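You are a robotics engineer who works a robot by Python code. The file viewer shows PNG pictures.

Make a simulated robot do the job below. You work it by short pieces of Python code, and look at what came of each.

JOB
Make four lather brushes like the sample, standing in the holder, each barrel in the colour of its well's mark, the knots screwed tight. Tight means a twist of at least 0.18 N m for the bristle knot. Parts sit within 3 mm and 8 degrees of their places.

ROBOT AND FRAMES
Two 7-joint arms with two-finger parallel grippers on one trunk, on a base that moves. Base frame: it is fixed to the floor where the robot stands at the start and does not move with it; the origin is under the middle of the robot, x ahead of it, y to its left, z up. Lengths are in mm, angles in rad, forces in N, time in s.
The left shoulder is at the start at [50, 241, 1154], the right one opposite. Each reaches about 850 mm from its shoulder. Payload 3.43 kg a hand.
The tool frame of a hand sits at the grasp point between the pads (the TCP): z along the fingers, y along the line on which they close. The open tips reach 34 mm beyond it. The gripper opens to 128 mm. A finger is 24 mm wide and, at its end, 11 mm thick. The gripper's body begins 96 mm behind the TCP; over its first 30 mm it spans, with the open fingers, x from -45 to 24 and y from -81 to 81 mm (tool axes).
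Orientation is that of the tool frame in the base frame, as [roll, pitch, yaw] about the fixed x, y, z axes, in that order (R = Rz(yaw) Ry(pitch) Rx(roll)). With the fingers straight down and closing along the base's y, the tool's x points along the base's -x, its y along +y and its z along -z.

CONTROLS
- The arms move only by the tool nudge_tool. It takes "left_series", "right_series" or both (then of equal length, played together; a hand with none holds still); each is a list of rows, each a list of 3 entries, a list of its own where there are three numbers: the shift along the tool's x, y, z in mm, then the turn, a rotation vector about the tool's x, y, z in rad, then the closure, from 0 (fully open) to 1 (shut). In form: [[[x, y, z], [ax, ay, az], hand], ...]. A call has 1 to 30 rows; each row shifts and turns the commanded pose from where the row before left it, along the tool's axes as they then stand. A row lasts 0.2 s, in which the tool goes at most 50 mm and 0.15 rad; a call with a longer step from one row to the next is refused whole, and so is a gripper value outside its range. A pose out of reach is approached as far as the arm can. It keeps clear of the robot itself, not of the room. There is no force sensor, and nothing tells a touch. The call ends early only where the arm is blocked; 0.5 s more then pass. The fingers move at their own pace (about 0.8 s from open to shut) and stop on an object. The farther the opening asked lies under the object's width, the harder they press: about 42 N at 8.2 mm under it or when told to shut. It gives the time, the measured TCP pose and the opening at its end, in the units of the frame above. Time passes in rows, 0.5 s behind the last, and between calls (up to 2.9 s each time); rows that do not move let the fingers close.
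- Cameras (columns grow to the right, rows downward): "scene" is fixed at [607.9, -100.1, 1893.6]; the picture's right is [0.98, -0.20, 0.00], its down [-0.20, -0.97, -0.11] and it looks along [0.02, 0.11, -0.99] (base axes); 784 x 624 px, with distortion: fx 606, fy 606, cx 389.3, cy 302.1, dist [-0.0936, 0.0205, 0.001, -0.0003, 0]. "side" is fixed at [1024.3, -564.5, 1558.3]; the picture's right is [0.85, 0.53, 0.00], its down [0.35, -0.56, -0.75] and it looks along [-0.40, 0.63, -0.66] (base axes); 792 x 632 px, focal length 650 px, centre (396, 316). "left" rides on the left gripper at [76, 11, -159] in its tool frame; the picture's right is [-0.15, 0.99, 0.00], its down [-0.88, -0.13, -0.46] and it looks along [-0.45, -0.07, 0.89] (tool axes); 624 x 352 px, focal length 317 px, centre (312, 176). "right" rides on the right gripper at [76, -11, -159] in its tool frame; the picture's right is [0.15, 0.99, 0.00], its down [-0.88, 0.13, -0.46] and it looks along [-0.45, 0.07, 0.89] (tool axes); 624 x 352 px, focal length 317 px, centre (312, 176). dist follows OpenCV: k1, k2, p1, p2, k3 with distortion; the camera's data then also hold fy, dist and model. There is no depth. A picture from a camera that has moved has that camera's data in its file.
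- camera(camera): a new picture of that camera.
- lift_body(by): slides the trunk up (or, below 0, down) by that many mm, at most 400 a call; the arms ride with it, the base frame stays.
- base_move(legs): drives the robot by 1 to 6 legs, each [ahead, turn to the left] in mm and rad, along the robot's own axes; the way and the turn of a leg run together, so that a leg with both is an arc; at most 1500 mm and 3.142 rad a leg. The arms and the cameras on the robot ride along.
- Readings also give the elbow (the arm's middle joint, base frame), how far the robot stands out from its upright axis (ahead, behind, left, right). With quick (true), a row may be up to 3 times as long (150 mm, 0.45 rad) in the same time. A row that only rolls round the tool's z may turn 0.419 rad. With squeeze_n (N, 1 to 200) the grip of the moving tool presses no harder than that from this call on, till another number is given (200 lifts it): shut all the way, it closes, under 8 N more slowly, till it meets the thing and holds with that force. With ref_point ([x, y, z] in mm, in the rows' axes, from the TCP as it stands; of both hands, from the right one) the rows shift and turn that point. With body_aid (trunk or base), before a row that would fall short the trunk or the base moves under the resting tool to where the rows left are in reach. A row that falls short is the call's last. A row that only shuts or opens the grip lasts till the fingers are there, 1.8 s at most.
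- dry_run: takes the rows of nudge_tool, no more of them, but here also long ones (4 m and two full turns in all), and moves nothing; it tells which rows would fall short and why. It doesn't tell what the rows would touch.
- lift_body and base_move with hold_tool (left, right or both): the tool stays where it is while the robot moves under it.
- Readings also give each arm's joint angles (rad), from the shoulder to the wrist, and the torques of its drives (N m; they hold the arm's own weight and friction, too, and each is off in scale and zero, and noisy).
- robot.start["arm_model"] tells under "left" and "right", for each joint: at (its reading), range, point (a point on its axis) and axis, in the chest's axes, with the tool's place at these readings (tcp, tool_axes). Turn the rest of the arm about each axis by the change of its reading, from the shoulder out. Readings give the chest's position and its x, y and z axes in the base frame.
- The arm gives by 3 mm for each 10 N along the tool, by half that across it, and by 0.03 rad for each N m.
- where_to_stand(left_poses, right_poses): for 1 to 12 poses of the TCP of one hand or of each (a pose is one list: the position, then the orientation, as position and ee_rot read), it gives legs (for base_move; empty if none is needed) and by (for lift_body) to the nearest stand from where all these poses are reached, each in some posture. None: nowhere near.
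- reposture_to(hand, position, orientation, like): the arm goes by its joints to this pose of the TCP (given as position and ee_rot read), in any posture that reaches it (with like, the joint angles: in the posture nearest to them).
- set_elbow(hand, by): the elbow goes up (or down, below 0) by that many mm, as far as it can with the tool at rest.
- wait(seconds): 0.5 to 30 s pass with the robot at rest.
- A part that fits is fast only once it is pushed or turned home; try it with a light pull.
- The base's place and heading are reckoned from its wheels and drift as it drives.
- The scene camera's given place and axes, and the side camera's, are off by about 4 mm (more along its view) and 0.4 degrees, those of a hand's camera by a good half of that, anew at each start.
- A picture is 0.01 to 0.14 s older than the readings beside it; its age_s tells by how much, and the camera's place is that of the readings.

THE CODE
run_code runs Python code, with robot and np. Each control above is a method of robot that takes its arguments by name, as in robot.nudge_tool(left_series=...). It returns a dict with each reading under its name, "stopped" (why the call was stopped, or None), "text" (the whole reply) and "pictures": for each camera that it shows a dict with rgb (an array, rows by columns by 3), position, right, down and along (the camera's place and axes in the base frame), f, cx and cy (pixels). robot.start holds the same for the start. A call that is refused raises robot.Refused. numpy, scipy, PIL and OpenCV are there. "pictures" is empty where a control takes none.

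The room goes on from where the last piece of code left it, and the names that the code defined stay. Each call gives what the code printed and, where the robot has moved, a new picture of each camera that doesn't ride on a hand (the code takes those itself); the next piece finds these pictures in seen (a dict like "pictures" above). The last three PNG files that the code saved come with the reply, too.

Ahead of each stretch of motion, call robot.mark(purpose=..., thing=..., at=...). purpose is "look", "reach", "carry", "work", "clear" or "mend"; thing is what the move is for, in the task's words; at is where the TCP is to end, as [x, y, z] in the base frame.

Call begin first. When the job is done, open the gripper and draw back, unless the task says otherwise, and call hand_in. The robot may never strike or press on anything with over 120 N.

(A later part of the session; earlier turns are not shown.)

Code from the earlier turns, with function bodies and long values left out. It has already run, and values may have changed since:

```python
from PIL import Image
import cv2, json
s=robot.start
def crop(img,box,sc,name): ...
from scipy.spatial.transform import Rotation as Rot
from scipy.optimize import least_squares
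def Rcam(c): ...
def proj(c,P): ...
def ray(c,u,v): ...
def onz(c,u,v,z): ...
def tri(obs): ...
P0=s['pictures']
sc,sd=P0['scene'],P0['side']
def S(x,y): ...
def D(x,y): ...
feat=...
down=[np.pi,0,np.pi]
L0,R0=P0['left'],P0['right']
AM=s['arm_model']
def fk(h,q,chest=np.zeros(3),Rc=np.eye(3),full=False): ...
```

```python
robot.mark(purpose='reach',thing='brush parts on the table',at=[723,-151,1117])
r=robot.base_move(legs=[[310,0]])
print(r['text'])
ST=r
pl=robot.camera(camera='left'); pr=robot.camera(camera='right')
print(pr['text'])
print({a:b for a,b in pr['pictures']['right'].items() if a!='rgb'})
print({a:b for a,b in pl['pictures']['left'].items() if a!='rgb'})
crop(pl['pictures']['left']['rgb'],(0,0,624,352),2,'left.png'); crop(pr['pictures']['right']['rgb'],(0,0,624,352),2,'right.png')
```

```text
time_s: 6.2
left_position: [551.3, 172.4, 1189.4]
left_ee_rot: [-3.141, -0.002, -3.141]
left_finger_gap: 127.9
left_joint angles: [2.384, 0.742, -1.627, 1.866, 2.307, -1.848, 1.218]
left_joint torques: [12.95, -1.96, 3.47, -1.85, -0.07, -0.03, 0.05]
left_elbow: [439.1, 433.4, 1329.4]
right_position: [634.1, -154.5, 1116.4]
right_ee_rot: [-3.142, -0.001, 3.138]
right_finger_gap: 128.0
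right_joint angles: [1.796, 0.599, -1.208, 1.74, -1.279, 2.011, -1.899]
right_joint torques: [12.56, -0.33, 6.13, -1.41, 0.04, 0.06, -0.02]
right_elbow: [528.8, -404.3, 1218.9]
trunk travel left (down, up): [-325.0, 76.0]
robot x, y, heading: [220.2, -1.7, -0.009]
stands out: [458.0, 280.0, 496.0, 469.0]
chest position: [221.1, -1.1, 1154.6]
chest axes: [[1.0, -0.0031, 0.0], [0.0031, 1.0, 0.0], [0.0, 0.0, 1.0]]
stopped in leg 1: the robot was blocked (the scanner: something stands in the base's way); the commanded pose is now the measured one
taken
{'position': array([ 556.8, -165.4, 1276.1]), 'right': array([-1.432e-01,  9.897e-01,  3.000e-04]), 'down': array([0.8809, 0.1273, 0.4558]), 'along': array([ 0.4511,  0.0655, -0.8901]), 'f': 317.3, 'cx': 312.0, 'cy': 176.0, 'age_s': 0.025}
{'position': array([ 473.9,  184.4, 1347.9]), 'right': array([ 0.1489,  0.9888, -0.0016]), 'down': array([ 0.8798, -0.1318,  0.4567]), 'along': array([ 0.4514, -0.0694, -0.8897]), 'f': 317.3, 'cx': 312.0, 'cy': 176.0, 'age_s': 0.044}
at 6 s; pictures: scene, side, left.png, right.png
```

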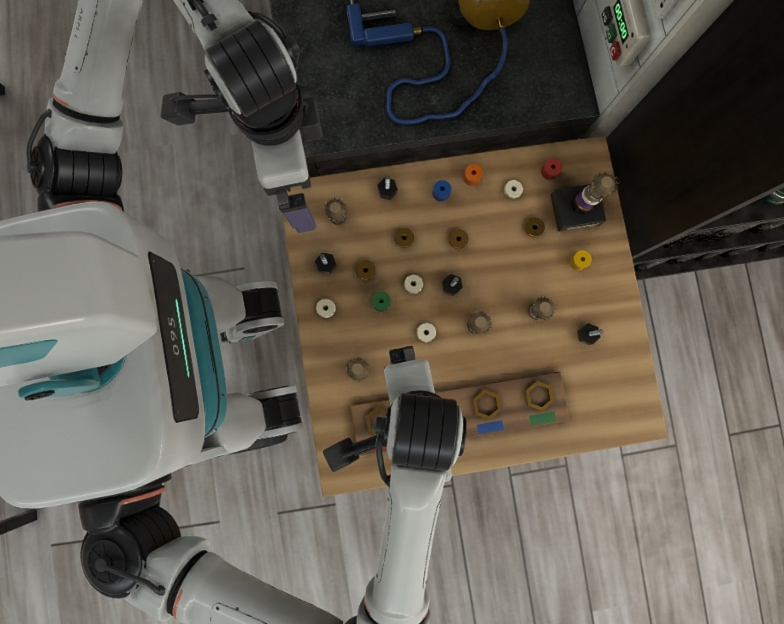

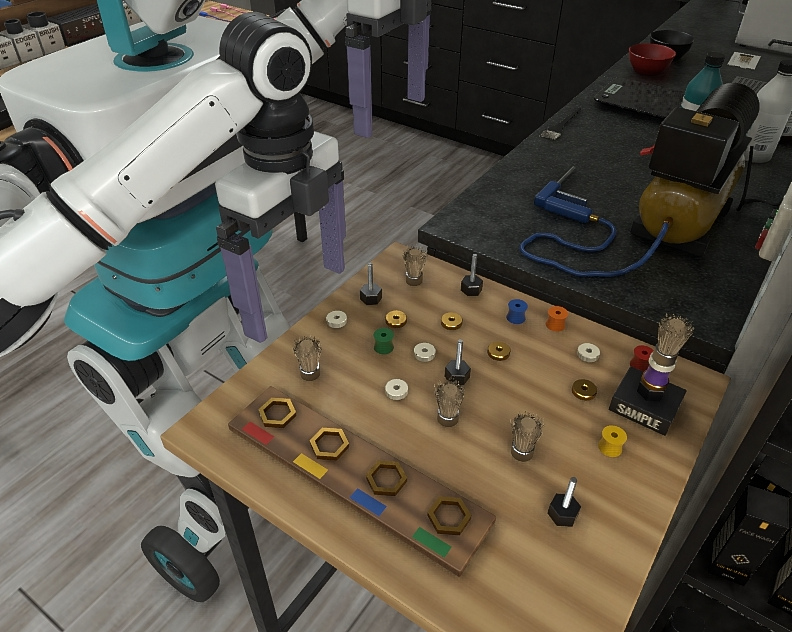

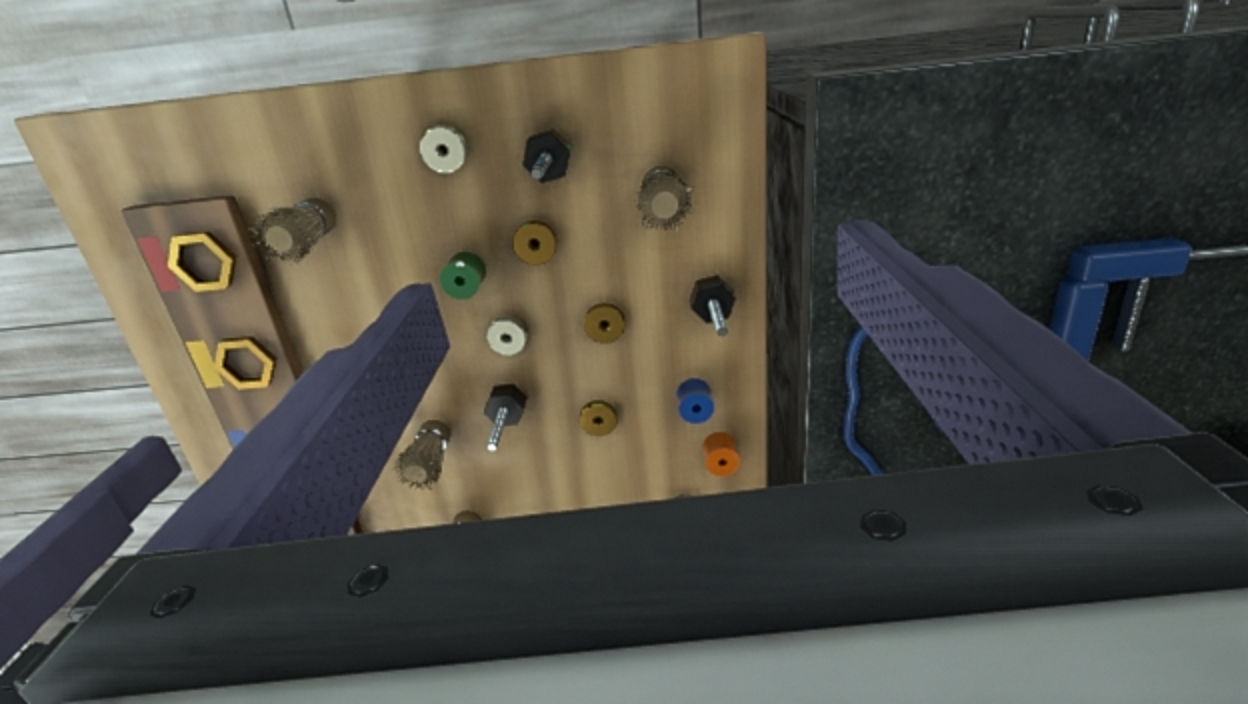

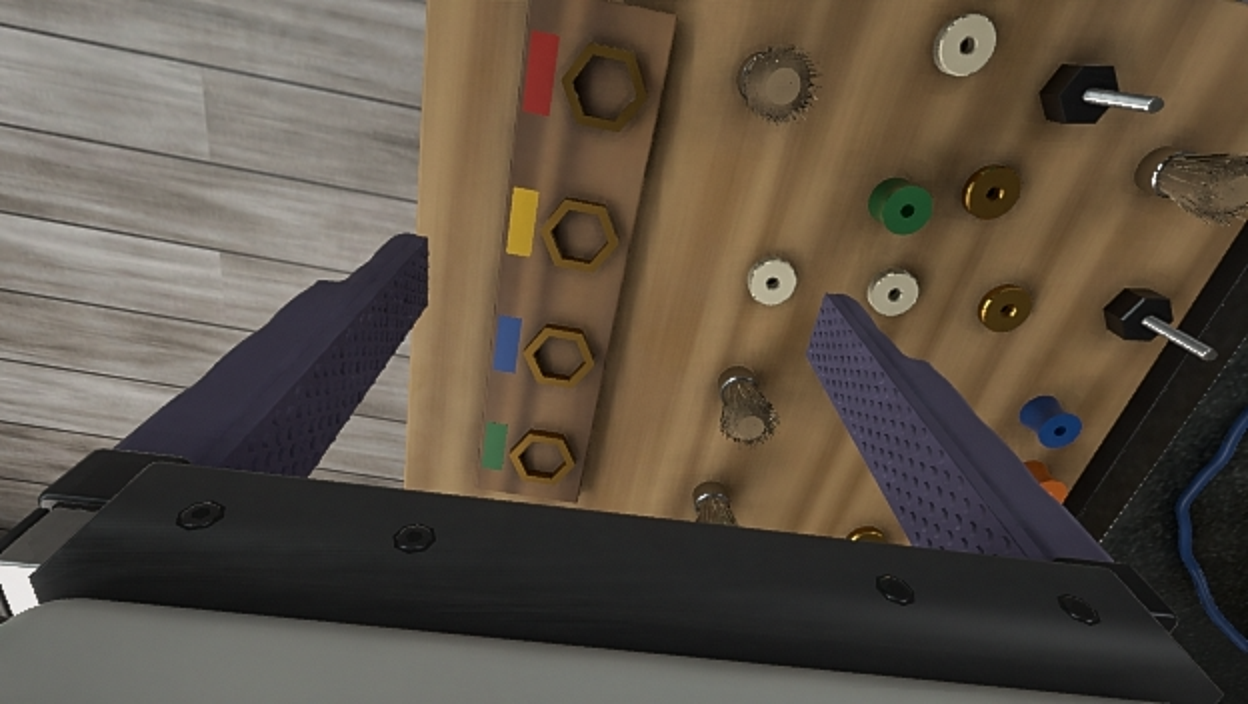

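```python
def pose(r,h='right'):
    return np.array(r[h+'_position'],float),Rot.from_euler('xyz',r[h+'_ee_rot']).as_matrix()
IM={}
IM['R1']=dict(cam=pr['pictures']['right'],kind='right',pose=pose(ST),stand=1)
IM['L1']=dict(cam=pl['pictures']['left'],kind='left',pose=pose(ST,'left'),stand=1)
IM['sc0']=dict(cam=sc,kind='scene',stand=1); IM['sd0']=dict(cam=sd,kind='side',stand=1)
def camrel(c,ps):
    p,R=ps; return R.T@(np.array(c['position'])-p), R.T@Rcam(c).T
for c,ps in ((R0,pose(s)),(IM['R1']['cam'],pose(ST)),(L0,pose(s,'left')),(IM['L1']['cam'],pose(ST,'left'))):
    a,b=camrel(c,ps); print(a.round(2),Rot.from_matrix(b).as_rotvec().round(4))
print(list(pr.keys()))
crop(IM['R1']['cam']['rgb'],(420,0,624,190),6,'a.png')
crop(IM['R1']['cam']['rgb'],(240,0,420,260),5,'b.png')
```

```text
[  76.45  -10.36 -159.48] [-0.3877 -0.335   1.3959]
[  77.42  -11.11 -159.63] [-0.3906 -0.3373  1.3948]
[  76.67   11.89 -159.43] [-0.3498 -0.4036  1.6842]
[  77.71   11.95 -158.35] [-0.3511 -0.4093  1.6845]
['stopped', 'text', 'taken', 'pictures']
at 6 s; pictures: a.png, b.png
```

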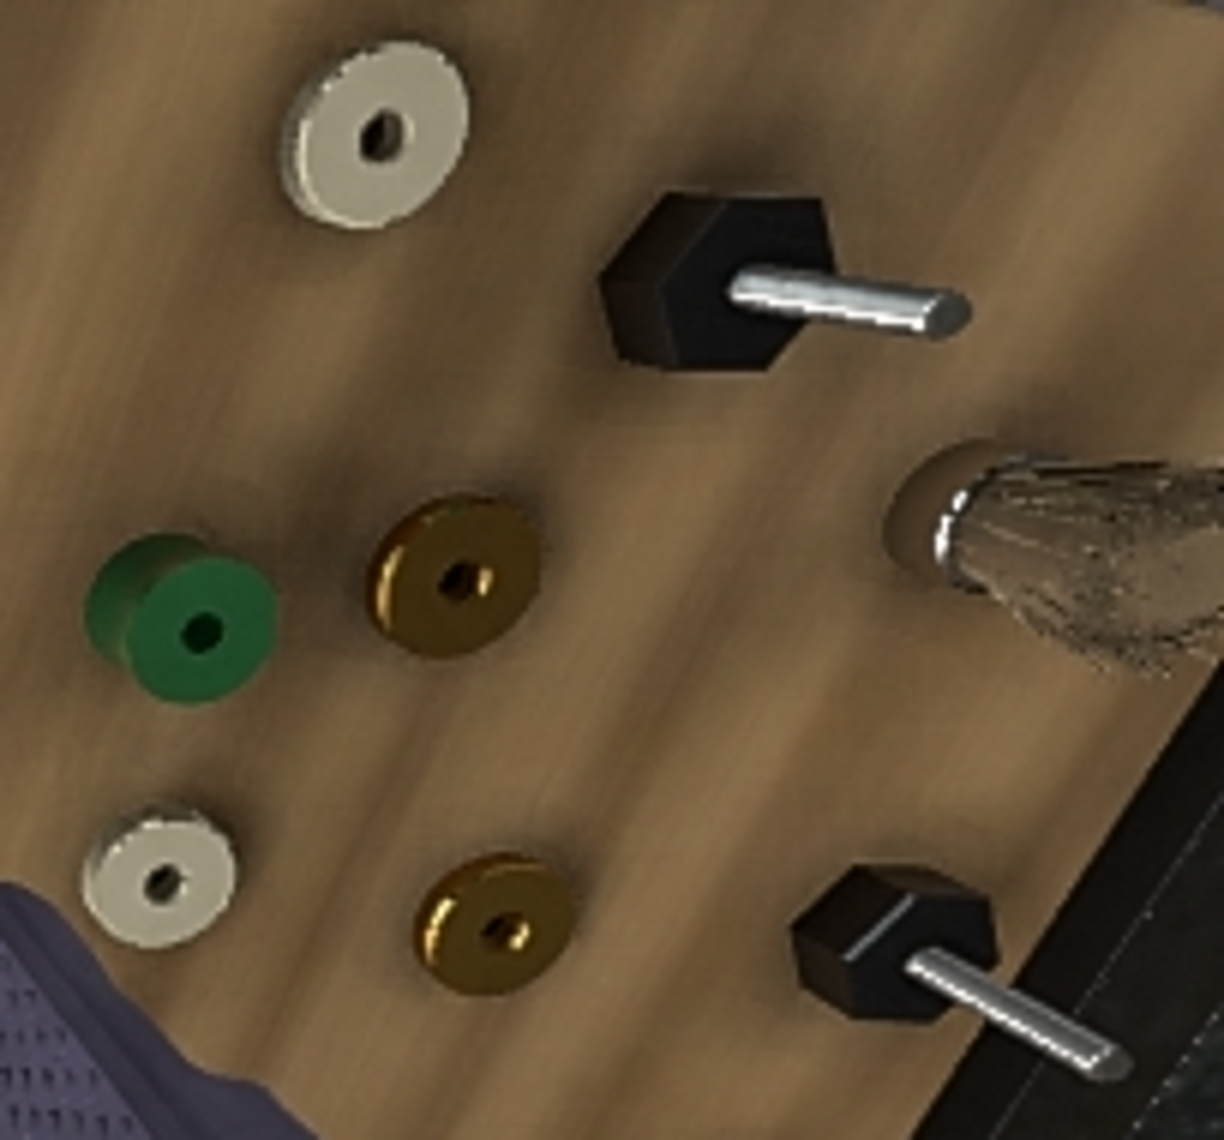

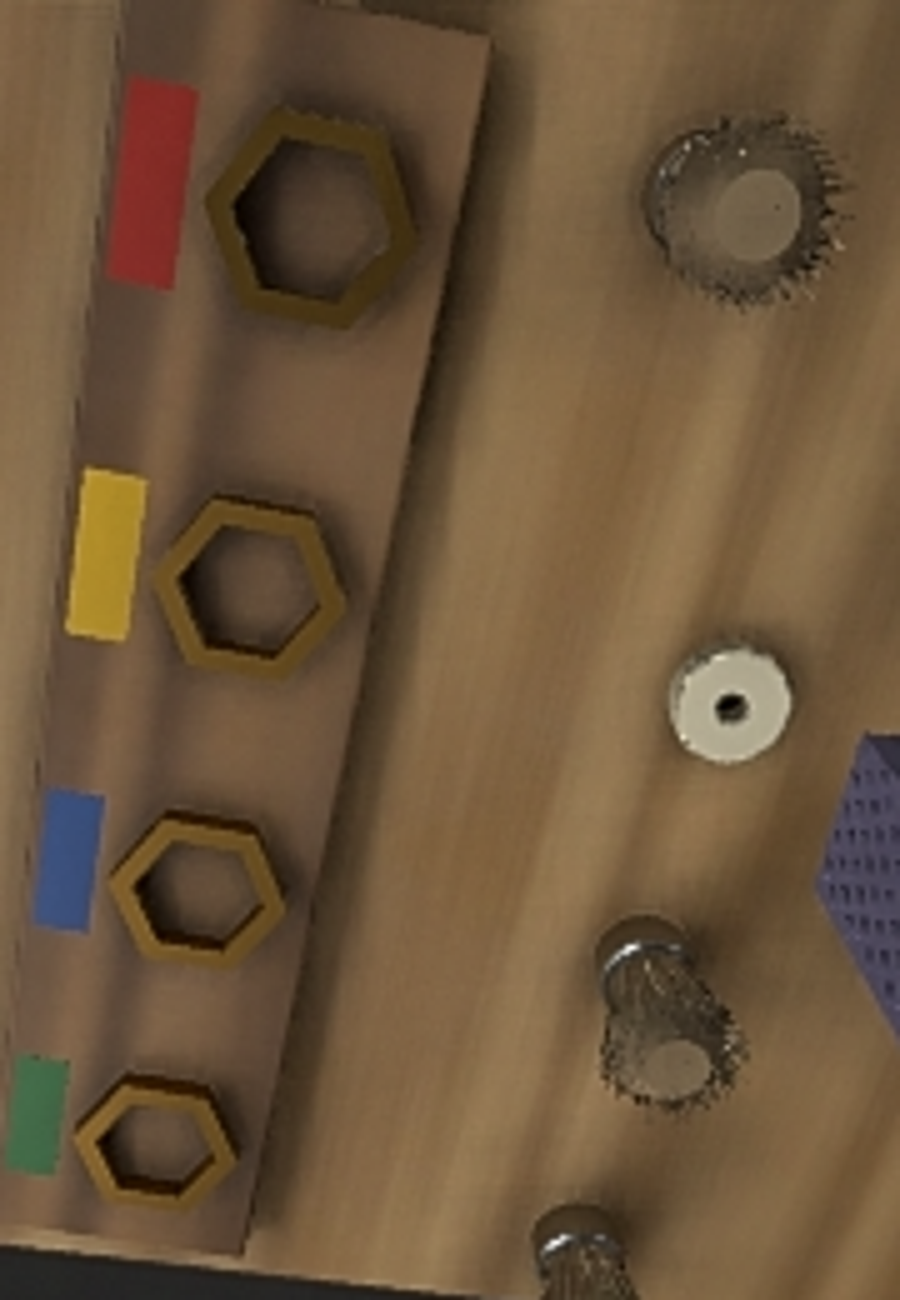

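```python
OBS=[]
for k,(a,b) in feat.items():
    OBS+= [('sc0',k,*a),('sd0',k,*b)]
A=lambda x,y:(420+x/6,y/6); B=lambda x,y:(240+x/5,y/5); H=lambda x,y:(x/2,y/2)
for k,uv in dict(collarA=A(381,136),ringA=A(464,580),green=A(202,632),collarB=A(165,884),ringB=A(506,931),rodA=A(946,313),rodB=A(1110,1060),collarC=B(732,709),wellR=B(312,218),wellY=B(251,590),wellB=B(197,895),wellG=B(157,1148),knotA=B(759,215),knotC=B(680,1068),hold1=B(490,38),hold3=B(244,1254),blue=H(1060,431)).items(): OBS.append(('R1',k,*uv))
for k,uv in dict(collarA=(442,150),ringA=(534,243),green=(459,281),collarB=(506,338),ringB=(604,324),ringC=(598,418),blue=(696,408),orange=(722,462),rodA=(537,173),rodB=(721,330),rodC=(492,447),knotA=(277,239),knotB=(665,205),knotC=(419,469),wellR=(200,263),wellY=(245,363),hold1=(233,196),hold2=(123,209),tab1=(765,32)).items(): OBS.append(('L1',k,*H(*uv)))
def corr(c,d):
    R=Rcam(c); c2=dict(c); c2['position']=np.array(c['position'])+R.T@d[:3]
    R2=Rot.from_rotvec(d[3:6]).as_matrix().T@R; c2['right'],c2['down'],c2['along']=R2; return c2
names=list(feat); ims=['sc0','sd0','R1','L1']
grp=lambda k: 'barrel' if k in('green','blue','orange','yellow','red') else k[:4] if k[:4] in('coll','ring','well','knot','hold') else 'rod' if k[:3]=='rod' else k
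G=sorted(set(map(grp,names)))
X0=np.array([tri([(sc,*feat[k][0]),(sd,*feat[k][1])])[0] for k in names])
def unp(x): 
    d=x[:24].reshape(4,6); xy=x[24:24+2*len(names)].reshape(-1,2); z=dict(zip(G,x[24+2*len(names):]))
    return d,{k:np.r_[xy[i],z[grp(k)]] for i,k in enumerate(names)}
def res(x):
    d,P=unp(x); C={n:corr(IM[n]['cam'],d[i]) for i,n in enumerate(ims)}
    o=[(proj(C[n],P[k])[0]-[u,v])/0.35 for n,k,u,v in OBS]
    pri=np.array([[3,3,5,.005,.005,.005]]*2+[[1.5,1.5,2.5,.003,.003,.003]]*2)
    return np.r_[np.ravel(o),(d/pri).ravel()]
x0=np.r_[np.zeros(24),X0[:,:2].ravel(),[np.mean([X0[i,2] for i,k in enumerate(names) if grp(k)==g]) for g in G]]
sol=least_squares(res,x0,loss='soft_l1',x_scale='jac'); d,PT=unp(sol.x)
np.set_printoptions(suppress=True,linewidth=160)
print(d.round(4)); rr=res(sol.x)[:2*len(OBS)].reshape(-1,2)*.35
print('rms',rr.std()); print([(o[0],o[1],e.round(1)) for o,e in zip(OBS,rr) if abs(e).max()>.7])
for k in names: print(k,PT[k].round(1))
```

```text
[[ 1.6689 -7.191  -4.4664  0.0042  0.0067  0.0011]
 [ 0.489   3.2534  1.1375  0.0005  0.     -0.0007]
 [ 0.8539 -0.962  -1.6137  0.0022  0.006   0.001 ]
 [-1.183   0.42    0.4794 -0.0006 -0.0019 -0.0009]]
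rms 0.39995156957010364
[('sc0', 'wellR', array([-0.1,  0.7])), ('sc0', 'knotC', array([-0.2, -0.7])), ('sd0', 'knotD', array([0. , 1.7])), ('sc0', 'hold1', array([-1.1, -0.3])), ('sc0', 'hold3', array([-0.7, -0.8])), ('R1', 'hold1', array([0.7, 0.2])), ('L1', 'ringC', array([-0. ,  0.8])), ('L1', 'knotA', array([ 0.8, -0. ])), ('L1', 'knotC', array([-1.8,  1.9])), ('L1', 'hold1', array([-2.9,  0.7]))]
collarA [534.1  37.3 866.4]
collarB [690.5  48.2 866.4]
collarC [694.5 -38.2 866.4]
collarD [899.6 179.3 866.4]
ringA [613.7  88.8 865.6]
ringB [690.6 132.  865.6]
ringC [783.6 111.  865.6]
ringD [920.4 104.5 865.6]
green [629.5  28.1 883.3]
blue [772.5 198.9 883.3]
orange [833.  217.  883.3]
yellow [983.9  29.5 883.3]
red [973.4 200.8 883.3]
rodA [549.4 113.  930.2]
rodB [679.3 221.8 930.2]
rodC [754.6  32.7 930.2]
rodD [968.  -98.3 930.2]
wellR [ 586.8 -169.1  876.5]
wellY [ 677.1 -172.9  876.5]
wellB [ 767.8 -177.6  876.5]
wellG [ 857.8 -181.6  876.5]
knotA [569.  -76.5 918.8]
knotB [585.1 193.  918.8]
knotC [779.5 -42.4 918.8]
knotD [889.3 -39.9 918.8]
tab1 [492.6 278.1 852.2]
hold1 [ 543.7 -133.1  867.7]
hold2 [ 540.1 -215.8  867.7]
hold3 [ 903.2 -150.1  867.7]
samp [1004.2  124.1 1013. ]
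at 6 s; pictures: none, as the robot has not moved
```

```python
src=r'''
from scipy.ndimage import map_coordinates, gaussian_filter
from scipy.spatial import ConvexHull
from scipy.sparse import lil_matrix
def camof(n,V=None):
    V=V or VAR; im=IM[n]; c=corr(im['cam'],np.array([V[('cam',im['kind'],i)] for i in range(6)]))
    if im['kind'] in('left','right'):
        dd=np.array([V.get(('im',n,i),0.) for i in range(6)]); c=corr(c,dd)
    st=im.get('stand',1)
    if st!=1 and im['kind'] in('left','right'):
        R,t=standT(st,V); c=dict(c); c['position']=R@c['position']+t
        for k in('right','down','along'): c[k]=R@c[k]
    return c
def standT(st,V=None):
    # readings frame -> map frame
    V=V or VAR
    if st==1: return np.eye(3),np.zeros(3)
    dd=np.array([V.get(('st',st,i),0.) for i in range(6)]); R=Rot.from_rotvec(dd[3:]).as_matrix(); o=np.array([750,0,870.])
    return R,o+dd[:3]-R@o
def hexpts(n=5,m=0.72):
    t=np.linspace(-m,m,n)*np.tan(np.pi/6); th=(np.arange(6)[:,None]*np.pi/3+np.arctan(t)[None]).ravel(); scl=np.tile(np.hypot(1,t),6)
    tg=np.repeat(np.arange(6)*np.pi/3,n)+np.pi/2
    return th,scl,tg
def cirpts(n):
    th=np.arange(n)*2*np.pi/n; return th,np.ones(n),th+np.pi/2
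# kind: list of (shape, radius name, z names, mode)
MOD={'ring':[('c','ring_r',('ring_h',),'hull'),('c','ring_r',(),'hull')],
     'collar':[('c','col_r',('col_h',),'hull'),('c','col_r',(),'hull')],
     'barrel':[('c','bar_r',('bar_h',),'hull'),('c','bar_rb',(),'hull'),('h','bar_hole',('bar_h',),'all')],
     'foot':[('x','foot_a',('foot_h',),'hull'),('x','foot_a',(),'hull')],
     'well':[('x','well_o',('well_h',),'all'),('x','well_i',('well_h',),'all')],
     'knot':[('c','fer_r',(),'near'),('h','top_r',('knot_h',),'all')]}
def p3(V,o,part,th,scl):
    sh,rn,zn,mode=part; yaw=V.get((o,'a'),0.) if sh=='x' else 0.
    z=V['z0']+sum(V[k] for k in OBJ[o].get('on',()))+sum(V[k] for k in zn); rho=V[rn]*scl
    return np.stack([V[(o,'x')]+rho*np.cos(th+yaw),V[(o,'y')]+rho*np.sin(th+yaw),np.full(len(th),z)],1)
def contour(o,c,V=None,parts=None):
    V=V or VAR; parts=parts or OBJ[o].get('parts') or MOD[OBJ[o]['kind']]; out=[]; hp=[]
    for part in parts:
        if part[3]=='hull':
            th,scl=(np.arange(6)*np.pi/3+np.pi/6,np.full(6,2/3**.5)) if part[0]=='x' else cirpts(40)[:2]
            hp.append(proj(c,p3(V,o,part,th,scl)))
    eq=ConvexHull(np.vstack(hp)).equations if hp else None
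    for part in parts:
        th,scl,tg=hexpts() if part[0]=='x' else cirpts(40 if part[0]=='c' else 16)
        P=p3(V,o,part,th,scl); yaw=V.get((o,'a'),0.) if part[0]=='x' else 0.
        uv=proj(c,P); T=proj(c,P+0.1*np.stack([np.cos(tg+yaw),np.sin(tg+yaw),0*tg],1))-uv
        N=np.stack([T[:,1],-T[:,0]],1); N/=np.linalg.norm(N,axis=1)[:,None]
        out3=np.stack([np.sin(tg+yaw),-np.cos(tg+yaw),0*tg],1)
        N*=np.sign(((proj(c,P+0.1*out3)-uv)*N).sum(1))[:,None]
        w=np.array(c['position'])-P; w[:,2]=0; w/=np.linalg.norm(w,axis=1)[:,None]; fac=(w*out3).sum(1)
        if part[3]=='hull': k=(uv@eq[:,:2].T+eq[:,2]).max(1)>-0.03
        elif part[3]=='near': k=fac>0.35
        elif part[3]=='far': k=fac<-0.05
        else: k=np.ones(len(th),bool)
        out.append((part,th[k],scl[k],uv[k],N[k]))
    return out
def gmask(n):
    im=IM[n]
    if 'mask' in im: return im['mask']
    rgb=im['cam']['rgb']; m=np.zeros(rgb.shape[:2],np.uint8)
    if im['kind'] in('left','right'):
        poly=[(0,240),(70,227),(560,278),(624,310),(624,352),(0,352)] if im['kind']=='right' else [(0,300),(65,273),(590,216),(624,216),(624,352),(0,352)]
        cv2.fillPoly(m,[np.array(poly,np.int32)],1)
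        f=gaussian_filter(rgb.astype(float),(1,1,0)); r_,g_,b_=f[...,0],f[...,1],f[...,2]
        pu=((b_>r_*1.08)&(b_>g_*1.12)&(b_<r_*1.7)&(r_>g_*0.88)&(b_>30)).astype(np.uint8)
        nn,lab,stt,_=cv2.connectedComponentsWithStats(pu)
        for i in range(1,nn):
            if stt[i,4]>900: m[lab==i]=1
        m=cv2.dilate(m,np.ones((7,7),np.uint8))
    m[:3]=1;m[-3:]=1;m[:,:3]=1;m[:,-3:]=1
    im['mask']=m; return m
def edges(rgb,uv,N,w=2.5):
    t=np.arange(-w-.75,w+.76,.25); T=np.stack([-N[:,1],N[:,0]],1); prof=0
    for a in(-.6,0,.6):
        q=uv[:,None]+t[None,:,None]*N[:,None]+a*T[:,None]-.5
        prof=prof+np.stack([map_coordinates(rgb[...,ch].astype(float),[q[...,1],q[...,0]],order=1,mode='nearest') for ch in range(3)],-1)/3
    g=np.linalg.norm(prof[:,6:]-prof[:,:-6],axis=-1); tt=t[3:-3]
    i=(g*np.exp(-tt**2/(2*(1.3*w)**2))).argmax(1); off=np.zeros(len(uv)); stg=np.zeros(len(uv))
    for j,k in enumerate(i):
        if 0<k<len(tt)-1:
            lo=max(k-3,0); hi=min(k+4,len(tt)); ww=np.maximum(g[j,lo:hi]-0.7*g[j,k],0)
            off[j]=(ww*tt[lo:hi]).sum()/max(ww.sum(),1e-9); stg[j]=g[j,k]
    return uv+off[:,None]*N,stg
def measure(n,objs,w=2.5,thr=10):
    c=camof(n); m=gmask(n); rgb=IM[n]['cam']['rgb']; out=[]
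    for o in objs:
        for part,th,scl,uv,N in contour(o,c):
            if not len(th): continue
            ok=(uv[:,0]>0)&(uv[:,0]<m.shape[1]-1)&(uv[:,1]>0)&(uv[:,1]<m.shape[0]-1)
            ok[ok]=m[uv[ok,1].astype(int),uv[ok,0].astype(int)]==0
            if ok.sum()<3: continue
            e,stg=edges(rgb,uv[ok],N[ok],w); k=stg>thr
            if k.sum()>=3: out.append((n,o,part,th[ok][k],scl[ok][k],e[k],N[ok][k]))
    return out
def prior(k):
    if k[0]=='cam': return ([3,3,5,.005,.005,.005] if k[1] in('scene','side') else [1.5,1.5,2.5,.003,.003,.003])[k[2]]
    if k[0]=='im': return [.4,.4,.4,.001,.001,.001][k[2]]
    if k[0]=='st': return [10,10,1.,.001,.001,.02][k[2]]
    return None
def solve(M,free,pts=(),sig=0.6,extra=None):
    free=list(free); x0=np.array([VAR.get(k,0.) for k in free]); V=dict(VAR)
    pk=[(i,prior(k)) for i,k in enumerate(free) if isinstance(k,tuple) and prior(k)]
    ns=sorted({m[0] for m in M}|{p[0] for p in pts})
    byn={n:[m for m in M if m[0]==n] for n in ns}
    def rimg(n,V):
        c=camof(n,V); o=[]
        if byn[n]:
            P=np.vstack([p3(V,m[1],m[2],m[3],m[4]) for m in byn[n]])
            o.append(((proj(c,P)-EE[n])*NN[n]).sum(1)/sig)
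        for p in pts:
            if p[0]==n: o.append((proj(c,[V[(p[1],'x')],V[(p[1],'y')],V['z0']+sum(V[k] for k in OBJ[p[1]].get('on',()))+sum(V[k] for k in p[2])])[0]-p[3])/0.35)
        return np.concatenate(o)
    EE={n:np.vstack([m[5] for m in byn[n]]) for n in ns if byn[n]}; NN={n:np.vstack([m[6] for m in byn[n]]) for n in ns if byn[n]}
    objs={n:{m[1] for m in byn[n]}|{p[1] for p in pts if p[0]==n} for n in ns}
    def dep(k,n):
        if isinstance(k,str): return True
        if k[0]=='cam': return IM[n]['kind']==k[1]
        if k[0]=='im': return k[1]==n
        if k[0]=='st': return IM[n].get('stand',1)==k[1]
        return k[0] in objs[n]
    x=x0.copy()
    for it in range(5):
        V.update(zip(free,x)); Hm=np.zeros((len(x),len(x))); g=np.zeros(len(x)); allr={}
        for n in ns:
            r0=rimg(n,V); allr[n]=r0*sig; idx=[i for i,k in enumerate(free) if dep(k,n)]; J=np.zeros((len(r0),len(idx)))
            for j,i in enumerate(idx):
                k=free[i]; V[k]=x[i]+1e-5; J[:,j]=(rimg(n,V)-r0)/1e-5; V[k]=x[i]
            W=1/(1+(r0*sig/0.5)**2)
            Hm[np.ix_(idx,idx)]+=J.T@(J*W[:,None]); g[idx]+=J.T@(W*r0)
        for i,sg in pk: Hm[i,i]+=1/sg**2; g[i]+=x[i]/sg**2
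        if extra:
            r0=extra(V); J=np.zeros((len(r0),len(x)))
            for i,k in enumerate(free): V[k]=x[i]+1e-5; J[:,i]=(extra(V)-r0)/1e-5; V[k]=x[i]
            Hm+=J.T@J; g+=J.T@r0
        Hm+=np.eye(len(x))*1e-2
        x=x-np.linalg.solve(Hm,g)
    VAR.update(zip(free,x)); SD.update(zip(free,np.sqrt(np.diag(np.linalg.inv(Hm)))))
    return {n:round(float(1.48*np.median(abs(r))),2) for n,r in allr.items()}
def okeys(objs): return [(o,a) for o in objs for a in('xya' if OBJ[o]['kind'] in('foot','well') else 'xy')]
def tile(n,P,objs=(),half=24,z=7,M=None,marks=()):
    c=camof(n); u,v=proj(c,P)[0]; x0,y0=int(u-half),int(v-half)
    t=np.array(Image.fromarray(IM[n]['cam']['rgb']).crop((x0,y0,x0+2*half,y0+2*half)).resize((2*half*z,)*2,Image.BICUBIC))
    t=(255*(t/255.)**0.75).astype(np.uint8)
    def dot(q,col,r=1): cv2.circle(t,(int(round((q[0]-x0)*z-.5)),int(round((q[1]-y0)*z-.5))),r,col,-1)
    for o in objs:
        for part,th,scl,uv,N in contour(o,c):
            for q in uv: dot(q,(0,255,255))
    for P_ in marks:
        for q in proj(c,P_): dot(q,(255,0,255))
    cv2.putText(t,f'{n} {x0},{y0} x{z}',(2,12),0,.4,(255,255,255))
    return t
def sheet(ts,cols,name):
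    h=max(t.shape[0] for t in ts); w=max(t.shape[1] for t in ts); rows=-(-len(ts)//cols); S_=np.zeros((rows*h,cols*w,3),np.uint8)
    for i,t in enumerate(ts): S_[i//cols*h:i//cols*h+t.shape[0],i%cols*w:i%cols*w+t.shape[1]]=t
    Image.fromarray(S_).save(name)
def xyz(o,dz=0): return np.array([VAR[(o,'x')],VAR[(o,'y')],VAR['z0']+sum(VAR[k] for k in OBJ[o].get('on',()))+dz])
'''
open('vis.py','w').write(src); exec(src)
SD={}
VAR=dict(z0=856.,ring_r=16.5,ring_h=8.,col_r=16.,col_h=10.,bar_r=15.,bar_rb=15.,bar_h=27.,bar_hole=4.6,foot_a=16.,foot_h=18.,well_o=22.,well_i=17.,well_h=20.5,fer_r=13.5,top_r=9.,knot_h=63.,rod_h=74.,rod_r=4.)
OBJ={}
for k in names:
    g=grp(k); kind={'coll':'collar','rod':'foot'}.get(g,g)
    if kind in MOD:
        OBJ[k]=dict(kind=kind); VAR[(k,'x')],VAR[(k,'y')]=PT[k][:2]
        if kind=='well': VAR[(k,'a')]=-0.046
for i,kd in enumerate(['scene','side','right','left']):
    for j in range(6): VAR[('cam',kd,j)]=d[i,j]
USE={'sc0':list(OBJ),'sd0':[o for o in OBJ if o not in('red',)],
 'R1':['collarA','collarB','collarC','ringA','ringB','green','blue','rodA','rodB','wellR','wellY','wellB','wellG','knotA','knotC'],
 'L1':['collarA','collarB','ringA','ringB','ringC','green','blue','orange','rodA','rodB','rodC','wellR','wellY','knotA','knotB','knotC']}
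for o in('rodA','rodB','rodC','rodD'):
    best=[]
    for a in np.radians(np.arange(0,60,3)):
        VAR[(o,'a')]=a; sc_=0
        for n in USE:
            if o in USE[n]:
                for m in measure(n,[o],1.5): sc_+=np.exp(-(((proj(camof(n),p3(VAR,o,m[2],m[3],m[4]))-m[5])*m[6]).sum(1))**2/.5).sum()
        best.append((sc_,a))
    VAR[(o,'a')]=max(best)[1]; print(o,np.degrees(max(best)[1]))
dims=[k for k in VAR if isinstance(k,str) and k!='rod_r']
PTS=[(n,k,('rod_h',),np.array([u,v])) for n,k,u,v in OBS if k[:3]=='rod']
for w in(2.5,2,1.5):
    M=sum([measure(n,USE[n],w) for n in USE],[])
    print(solve(M,dims+okeys(OBJ)+[k for k in VAR if k[0]=='cam']+[('im',n,i) for n in('R1','L1') for i in range(6)],PTS))
print({k:round(VAR[k],2) for k in dims})
for o in OBJ: print(o,xyz(o)[:2].round(1),np.degrees(VAR.get((o,'a'),0)).round(1),end=' | ')
sheet([tile('R1',xyz(o,10),[o],half=26,z=6) for o in['collarA','ringA','green','rodA','wellR','wellB','knotC','blue']]+[tile('sd0',xyz(o,10),[o],half=26,z=6) for o in['collarC','ringC','yellow','rodD','wellG','wellB','knotD','rodC']],4,'a.png')
```

```text
rodA 12.000000000000002
rodB 21.0
rodC 6.000000000000001
rodD 57.00000000000001
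{'L1': 0.26, 'R1': 0.16, 'sc0': 0.15, 'sd0': 0.16}
{'L1': 0.23, 'R1': 0.16, 'sc0': 0.15, 'sd0': 0.16}
{'L1': 0.22, 'R1': 0.15, 'sc0': 0.15, 'sd0': 0.16}
{'z0': np.float64(858.67), 'ring_r': np.float64(17.26), 'ring_h': np.float64(6.83), 'col_r': np.float64(15.84), 'col_h': np.float64(8.95), 'bar_r': np.float64(15.32), 'bar_rb': np.float64(15.56), 'bar_h': np.float64(25.36), 'bar_hole': np.float64(3.86), 'foot_a': np.float64(15.68), 'foot_h': np.float64(19.63), 'well_o': np.float64(22.25), 'well_i': np.float64(16.44), 'well_h': np.float64(20.91), 'fer_r': np.float64(14.79), 'top_r': np.float64(9.09), 'knot_h': np.float64(60.32), 'rod_h': np.float64(71.94)}
collarA [535.3  36.8] 0.0 | collarB [691.4  47.7] 0.0 | collarC [695.6 -38.5] 0.0 | collarD [901.1 179.1] 0.0 | ringA [615.1  88.6] 0.0 | ringB [692.1 131.5] 0.0 | ringC [784.8 110.4] 0.0 | ringD [921.8 104.4] 0.0 | green [630.5  27.9] 0.0 | blue [773.5 198.6] 0.0 | orange [833.8 216.5] 0.0 | yellow [985.1  29.2] 0.0 | red [974.4 200.3] 0.0 | rodA [550.4 112.6] 7.8 | rodB [680.9 222.1] 6.2 | rodC [755.3  32.2] -1.5 | rodD [969.  -98.5] 58.1 | wellR [ 588.  -169.5] -2.8 | wellY [ 678.2 -173.6] -2.6 | wellB [ 768.5 -177.9] -2.7 | wellG [ 858.7 -182.1] -2.8 | knotA [570.1 -76.6] 0.0 | knotB [586.  192.3] 0.0 | knotC [781.3 -43. ] 0.0 | knotD [890.5 -40.6] 0.0 |
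at 6 s; pictures: a.png
```

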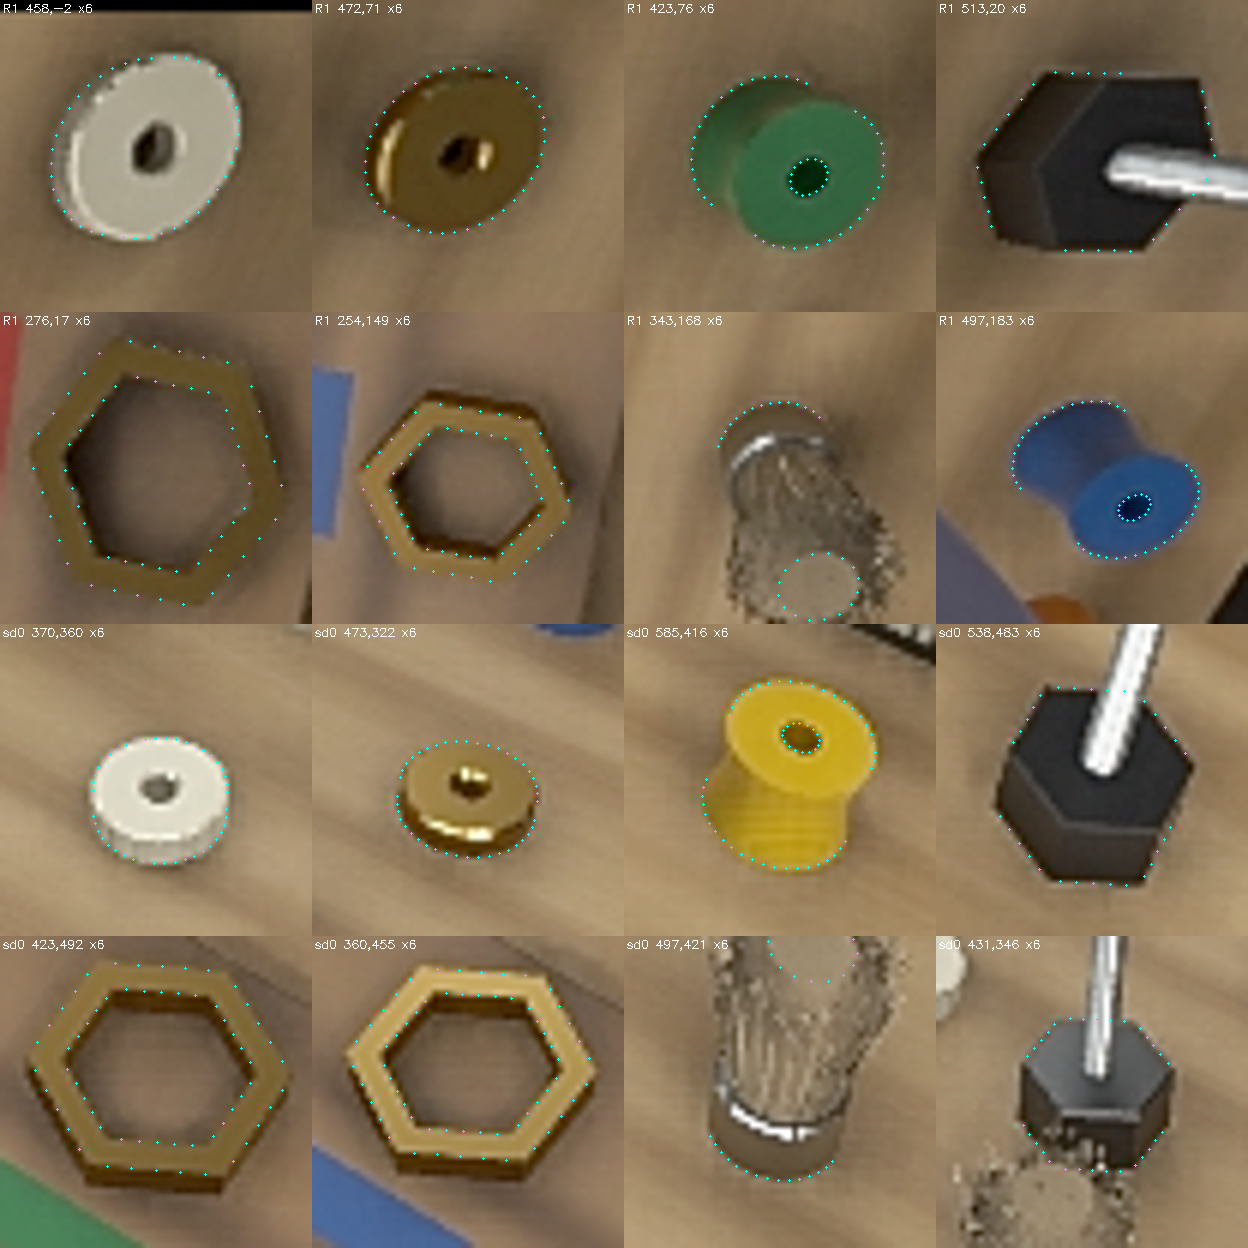

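```python
for kd in('scene','side','right','left'): print(kd,np.array([VAR[('cam',kd,i)] for i in range(6)]).round(4),np.array([SD[('cam',kd,i)] for i in range(6)]).round(4))
print('sd z0',SD['z0'])
p,R=IM['R1']['pose']
cs=np.array([[x,y,z] for x in(-12,12) for y in(-75,-64,64,75) for z in (34,)]+[[x,y,z] for x in(-12,12) for y in(-64,64) for z in (20,0,-20)])
W=p+cs@R.T
sheet([tile('R1',p+R@[0,y,20],half=44,z=7,marks=[W]) for y in(-66,66)],2,'a.png')
p,R=pose(ST); W=p+cs@R.T
IM['sd1']=dict(cam=seen['side'],kind='side'); IM['sc1']=dict(cam=seen['scene'],kind='scene')
sheet([tile('sd1',p+R@[0,y,10],half=44,z=7,marks=[W]) for y in(-66,66)],2,'b.png')
```

```text
scene [ 0.8177 -2.3239 -2.9     0.0085  0.009   0.0008] [1.7295 1.742  2.3391 0.0017 0.0016 0.0017]
side [-0.0246  3.0602  0.6569  0.0006  0.0013 -0.0011] [1.519  1.5983 2.4459 0.0008 0.0014 0.0012]
right [ 0.9221 -1.1002 -2.3154 -0.0009  0.004   0.    ] [1.0254 1.0559 1.41   0.0014 0.0014 0.0017]
left [-0.6706  0.9419  1.209  -0.0003 -0.0037 -0.0022] [1.1299 1.1372 1.4507 0.0016 0.0015 0.0017]
sd z0 2.046691143648231
at 6 s; pictures: a.png, b.png
```

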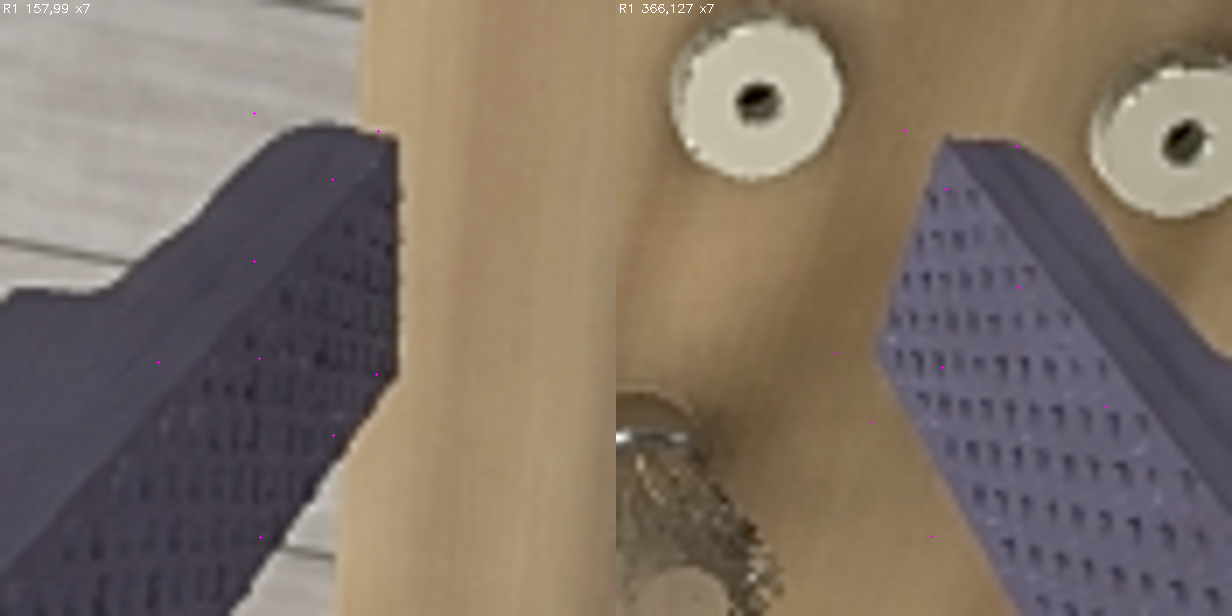

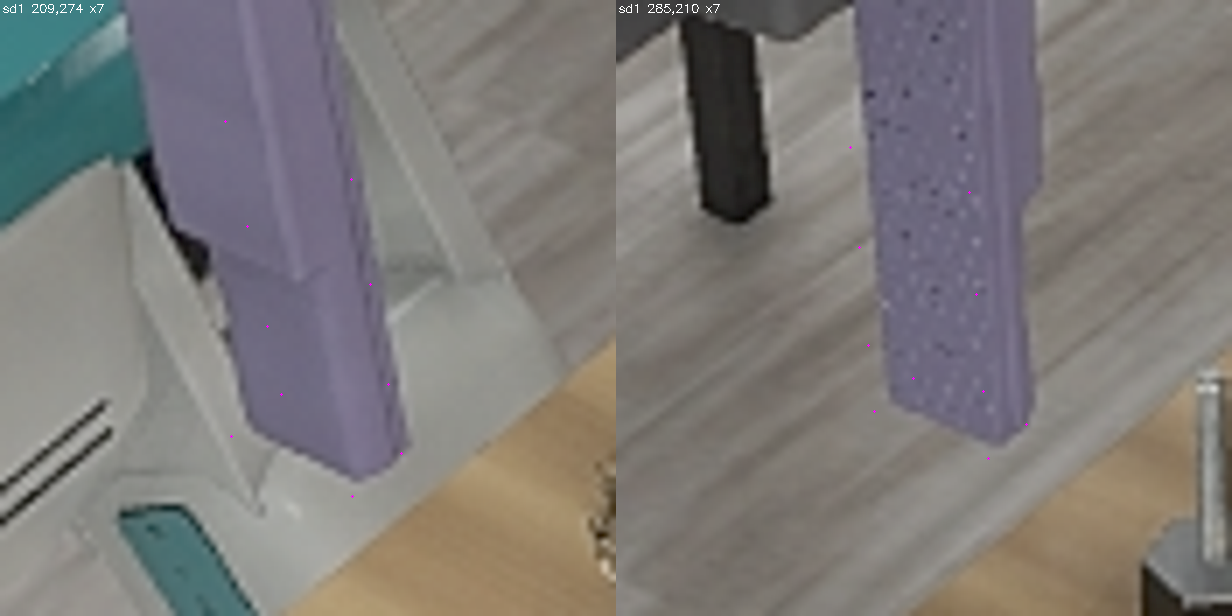

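```python
MG_p=np.array([76.4,-11.1,-159.3]); MG_R=Rot.from_rotvec([-0.3892,-0.3362,1.3953]).as_matrix()   # columns: cam axes in tool frame
def toolcam(V=None):
    V=V or VAR
    c=dict(position=MG_p,right=MG_R[:,0],down=MG_R[:,1],along=MG_R[:,2],f=317.3,cx=312.,cy=176.)
    return corr(c,np.array([V[('cam','right',i)] for i in range(6)]))
def truepose(n):
    c=camof(n); m=toolcam(); R=Rcam(c).T@Rcam(m); return np.array(c['position'])-R@m['position'],R
VAR.update(tipw=11.5,tipg=0.,tipz=34.)
TIP=[(128,+1,-1,213.86,118.7),(128,-1,-1,213.86,152.7),(128,+1,+1,413.0,146.6),(128,-1,+1,403.3,176.7)]
def extra(V):
    m=toolcam(V); o=[(proj(m,[sx*V['tipw'],sy*(g/2+V['tipg']),V['tipz']])[0]-[u,v])/0.6 for g,sx,sy,u,v in TIP]
    return np.r_[np.ravel(o),(V['tipw']-11.5)/1,V['tipg']/.4,(V['tipz']-34)/.4]
def full(ns=None,w=1.5,show=True):
    ns=ns or list(USE)
    M=sum([measure(n,USE[n],w) for n in ns],[])
    objs=sorted({m[1] for m in M})
    sts=sorted({IM[n].get('stand',1) for n in ns}-{1})
    e=solve(M,dims+['tipw','tipg','tipz']+okeys(objs)+[k for k in VAR if k[0]=='cam']+[('im',n,i) for n in ns if IM[n]['kind'] in('left','right') for i in range(6)]+[('st',t,i) for t in sts for i in range(6)],[p for p in PTS if p[0] in ns],extra=extra)
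    if show:
        print(e); print({k:round(float(VAR[k]),2) for k in dims+['tipw','tipg','tipz']},'sd z0',SD['z0'].round(2))
        print('mount',np.array([VAR[('cam','right',i)] for i in range(6)]).round(4),np.array([SD[('cam','right',i)] for i in range(6)]).round(4))
full(show=False);full()
print(extra(VAR).round(1))
for o in OBJ: print(o,xyz(o)[:2].round(1),np.degrees(VAR.get((o,'a'),0)).round(1),end=' | ')
print(truepose('R1')[0].round(1),Rot.from_matrix(truepose('R1')[1]).as_euler('xyz').round(4))
p,R=truepose('R1'); W=p+cs@R.T
sheet([tile(n,p+R@[0,y,20],half=44,z=5,marks=[W]) for n in('R1','sd1') for y in(-66,66)],2,'a.png')
```

```text
{'L1': 0.22, 'R1': 0.16, 'sc0': 0.15, 'sd0': 0.16}
{'z0': 855.66, 'ring_r': 17.34, 'ring_h': 6.8, 'col_r': 15.91, 'col_h': 8.97, 'bar_r': 15.38, 'bar_rb': 15.61, 'bar_h': 25.46, 'bar_hole': 3.87, 'foot_a': 15.73, 'foot_h': 19.73, 'well_o': 22.33, 'well_i': 16.5, 'well_h': 21.06, 'fer_r': 14.84, 'top_r': 9.12, 'knot_h': 60.58, 'rod_h': 72.23, 'tipw': 11.44, 'tipg': 0.28, 'tipz': 33.89} sd z0 1.63
mount [-1.3881 -1.8859 -1.0382 -0.0009  0.0029  0.0012] [0.36   0.3929 1.0221 0.0014 0.0014 0.0014]
[ 0.3 -0.1 -0.2 -1.  -0.5 -0.1 -0.4  1.  -0.1  0.7 -0.3]
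collarA [535.7  35.3] 0.0 | collarB [692.4  46. ] 0.0 | collarC [696.5 -40.5] 0.0 | collarD [903.  177.7] 0.0 | ringA [615.8  87.2] 0.0 | ringB [693.2 130.2] 0.0 | ringC [786.2 108.9] 0.0 | ringD [923.6 102.7] 0.0 | green [631.3  26.2] 0.0 | blue [774.9 197.4] 0.0 | orange [835.5 215.2] 0.0 | yellow [987.2  27.2] 0.0 | red [976.6 198.9] 0.0 | rodA [551.  111.3] 7.7 | rodB [682.1 221. ] 6.2 | rodC [756.5  30.5] -1.7 | rodD [ 970.8 -101. ] 58.1 | wellR [ 588.4 -171.8] -2.9 | wellY [ 678.9 -176.1] -2.7 | wellB [ 769.5 -180.5] -2.7 | wellG [ 860.  -184.8] -2.8 | knotA [570.5 -78.6] 0.0 | knotB [586.8 191.3] 0.0 | knotC [782.5 -45.1] 0.0 | knotD [892.1 -42.8] 0.0 | [ 633.2 -154.1 1116.9] [3.1403 0.0007 3.1388]
at 6 s; pictures: a.png
```

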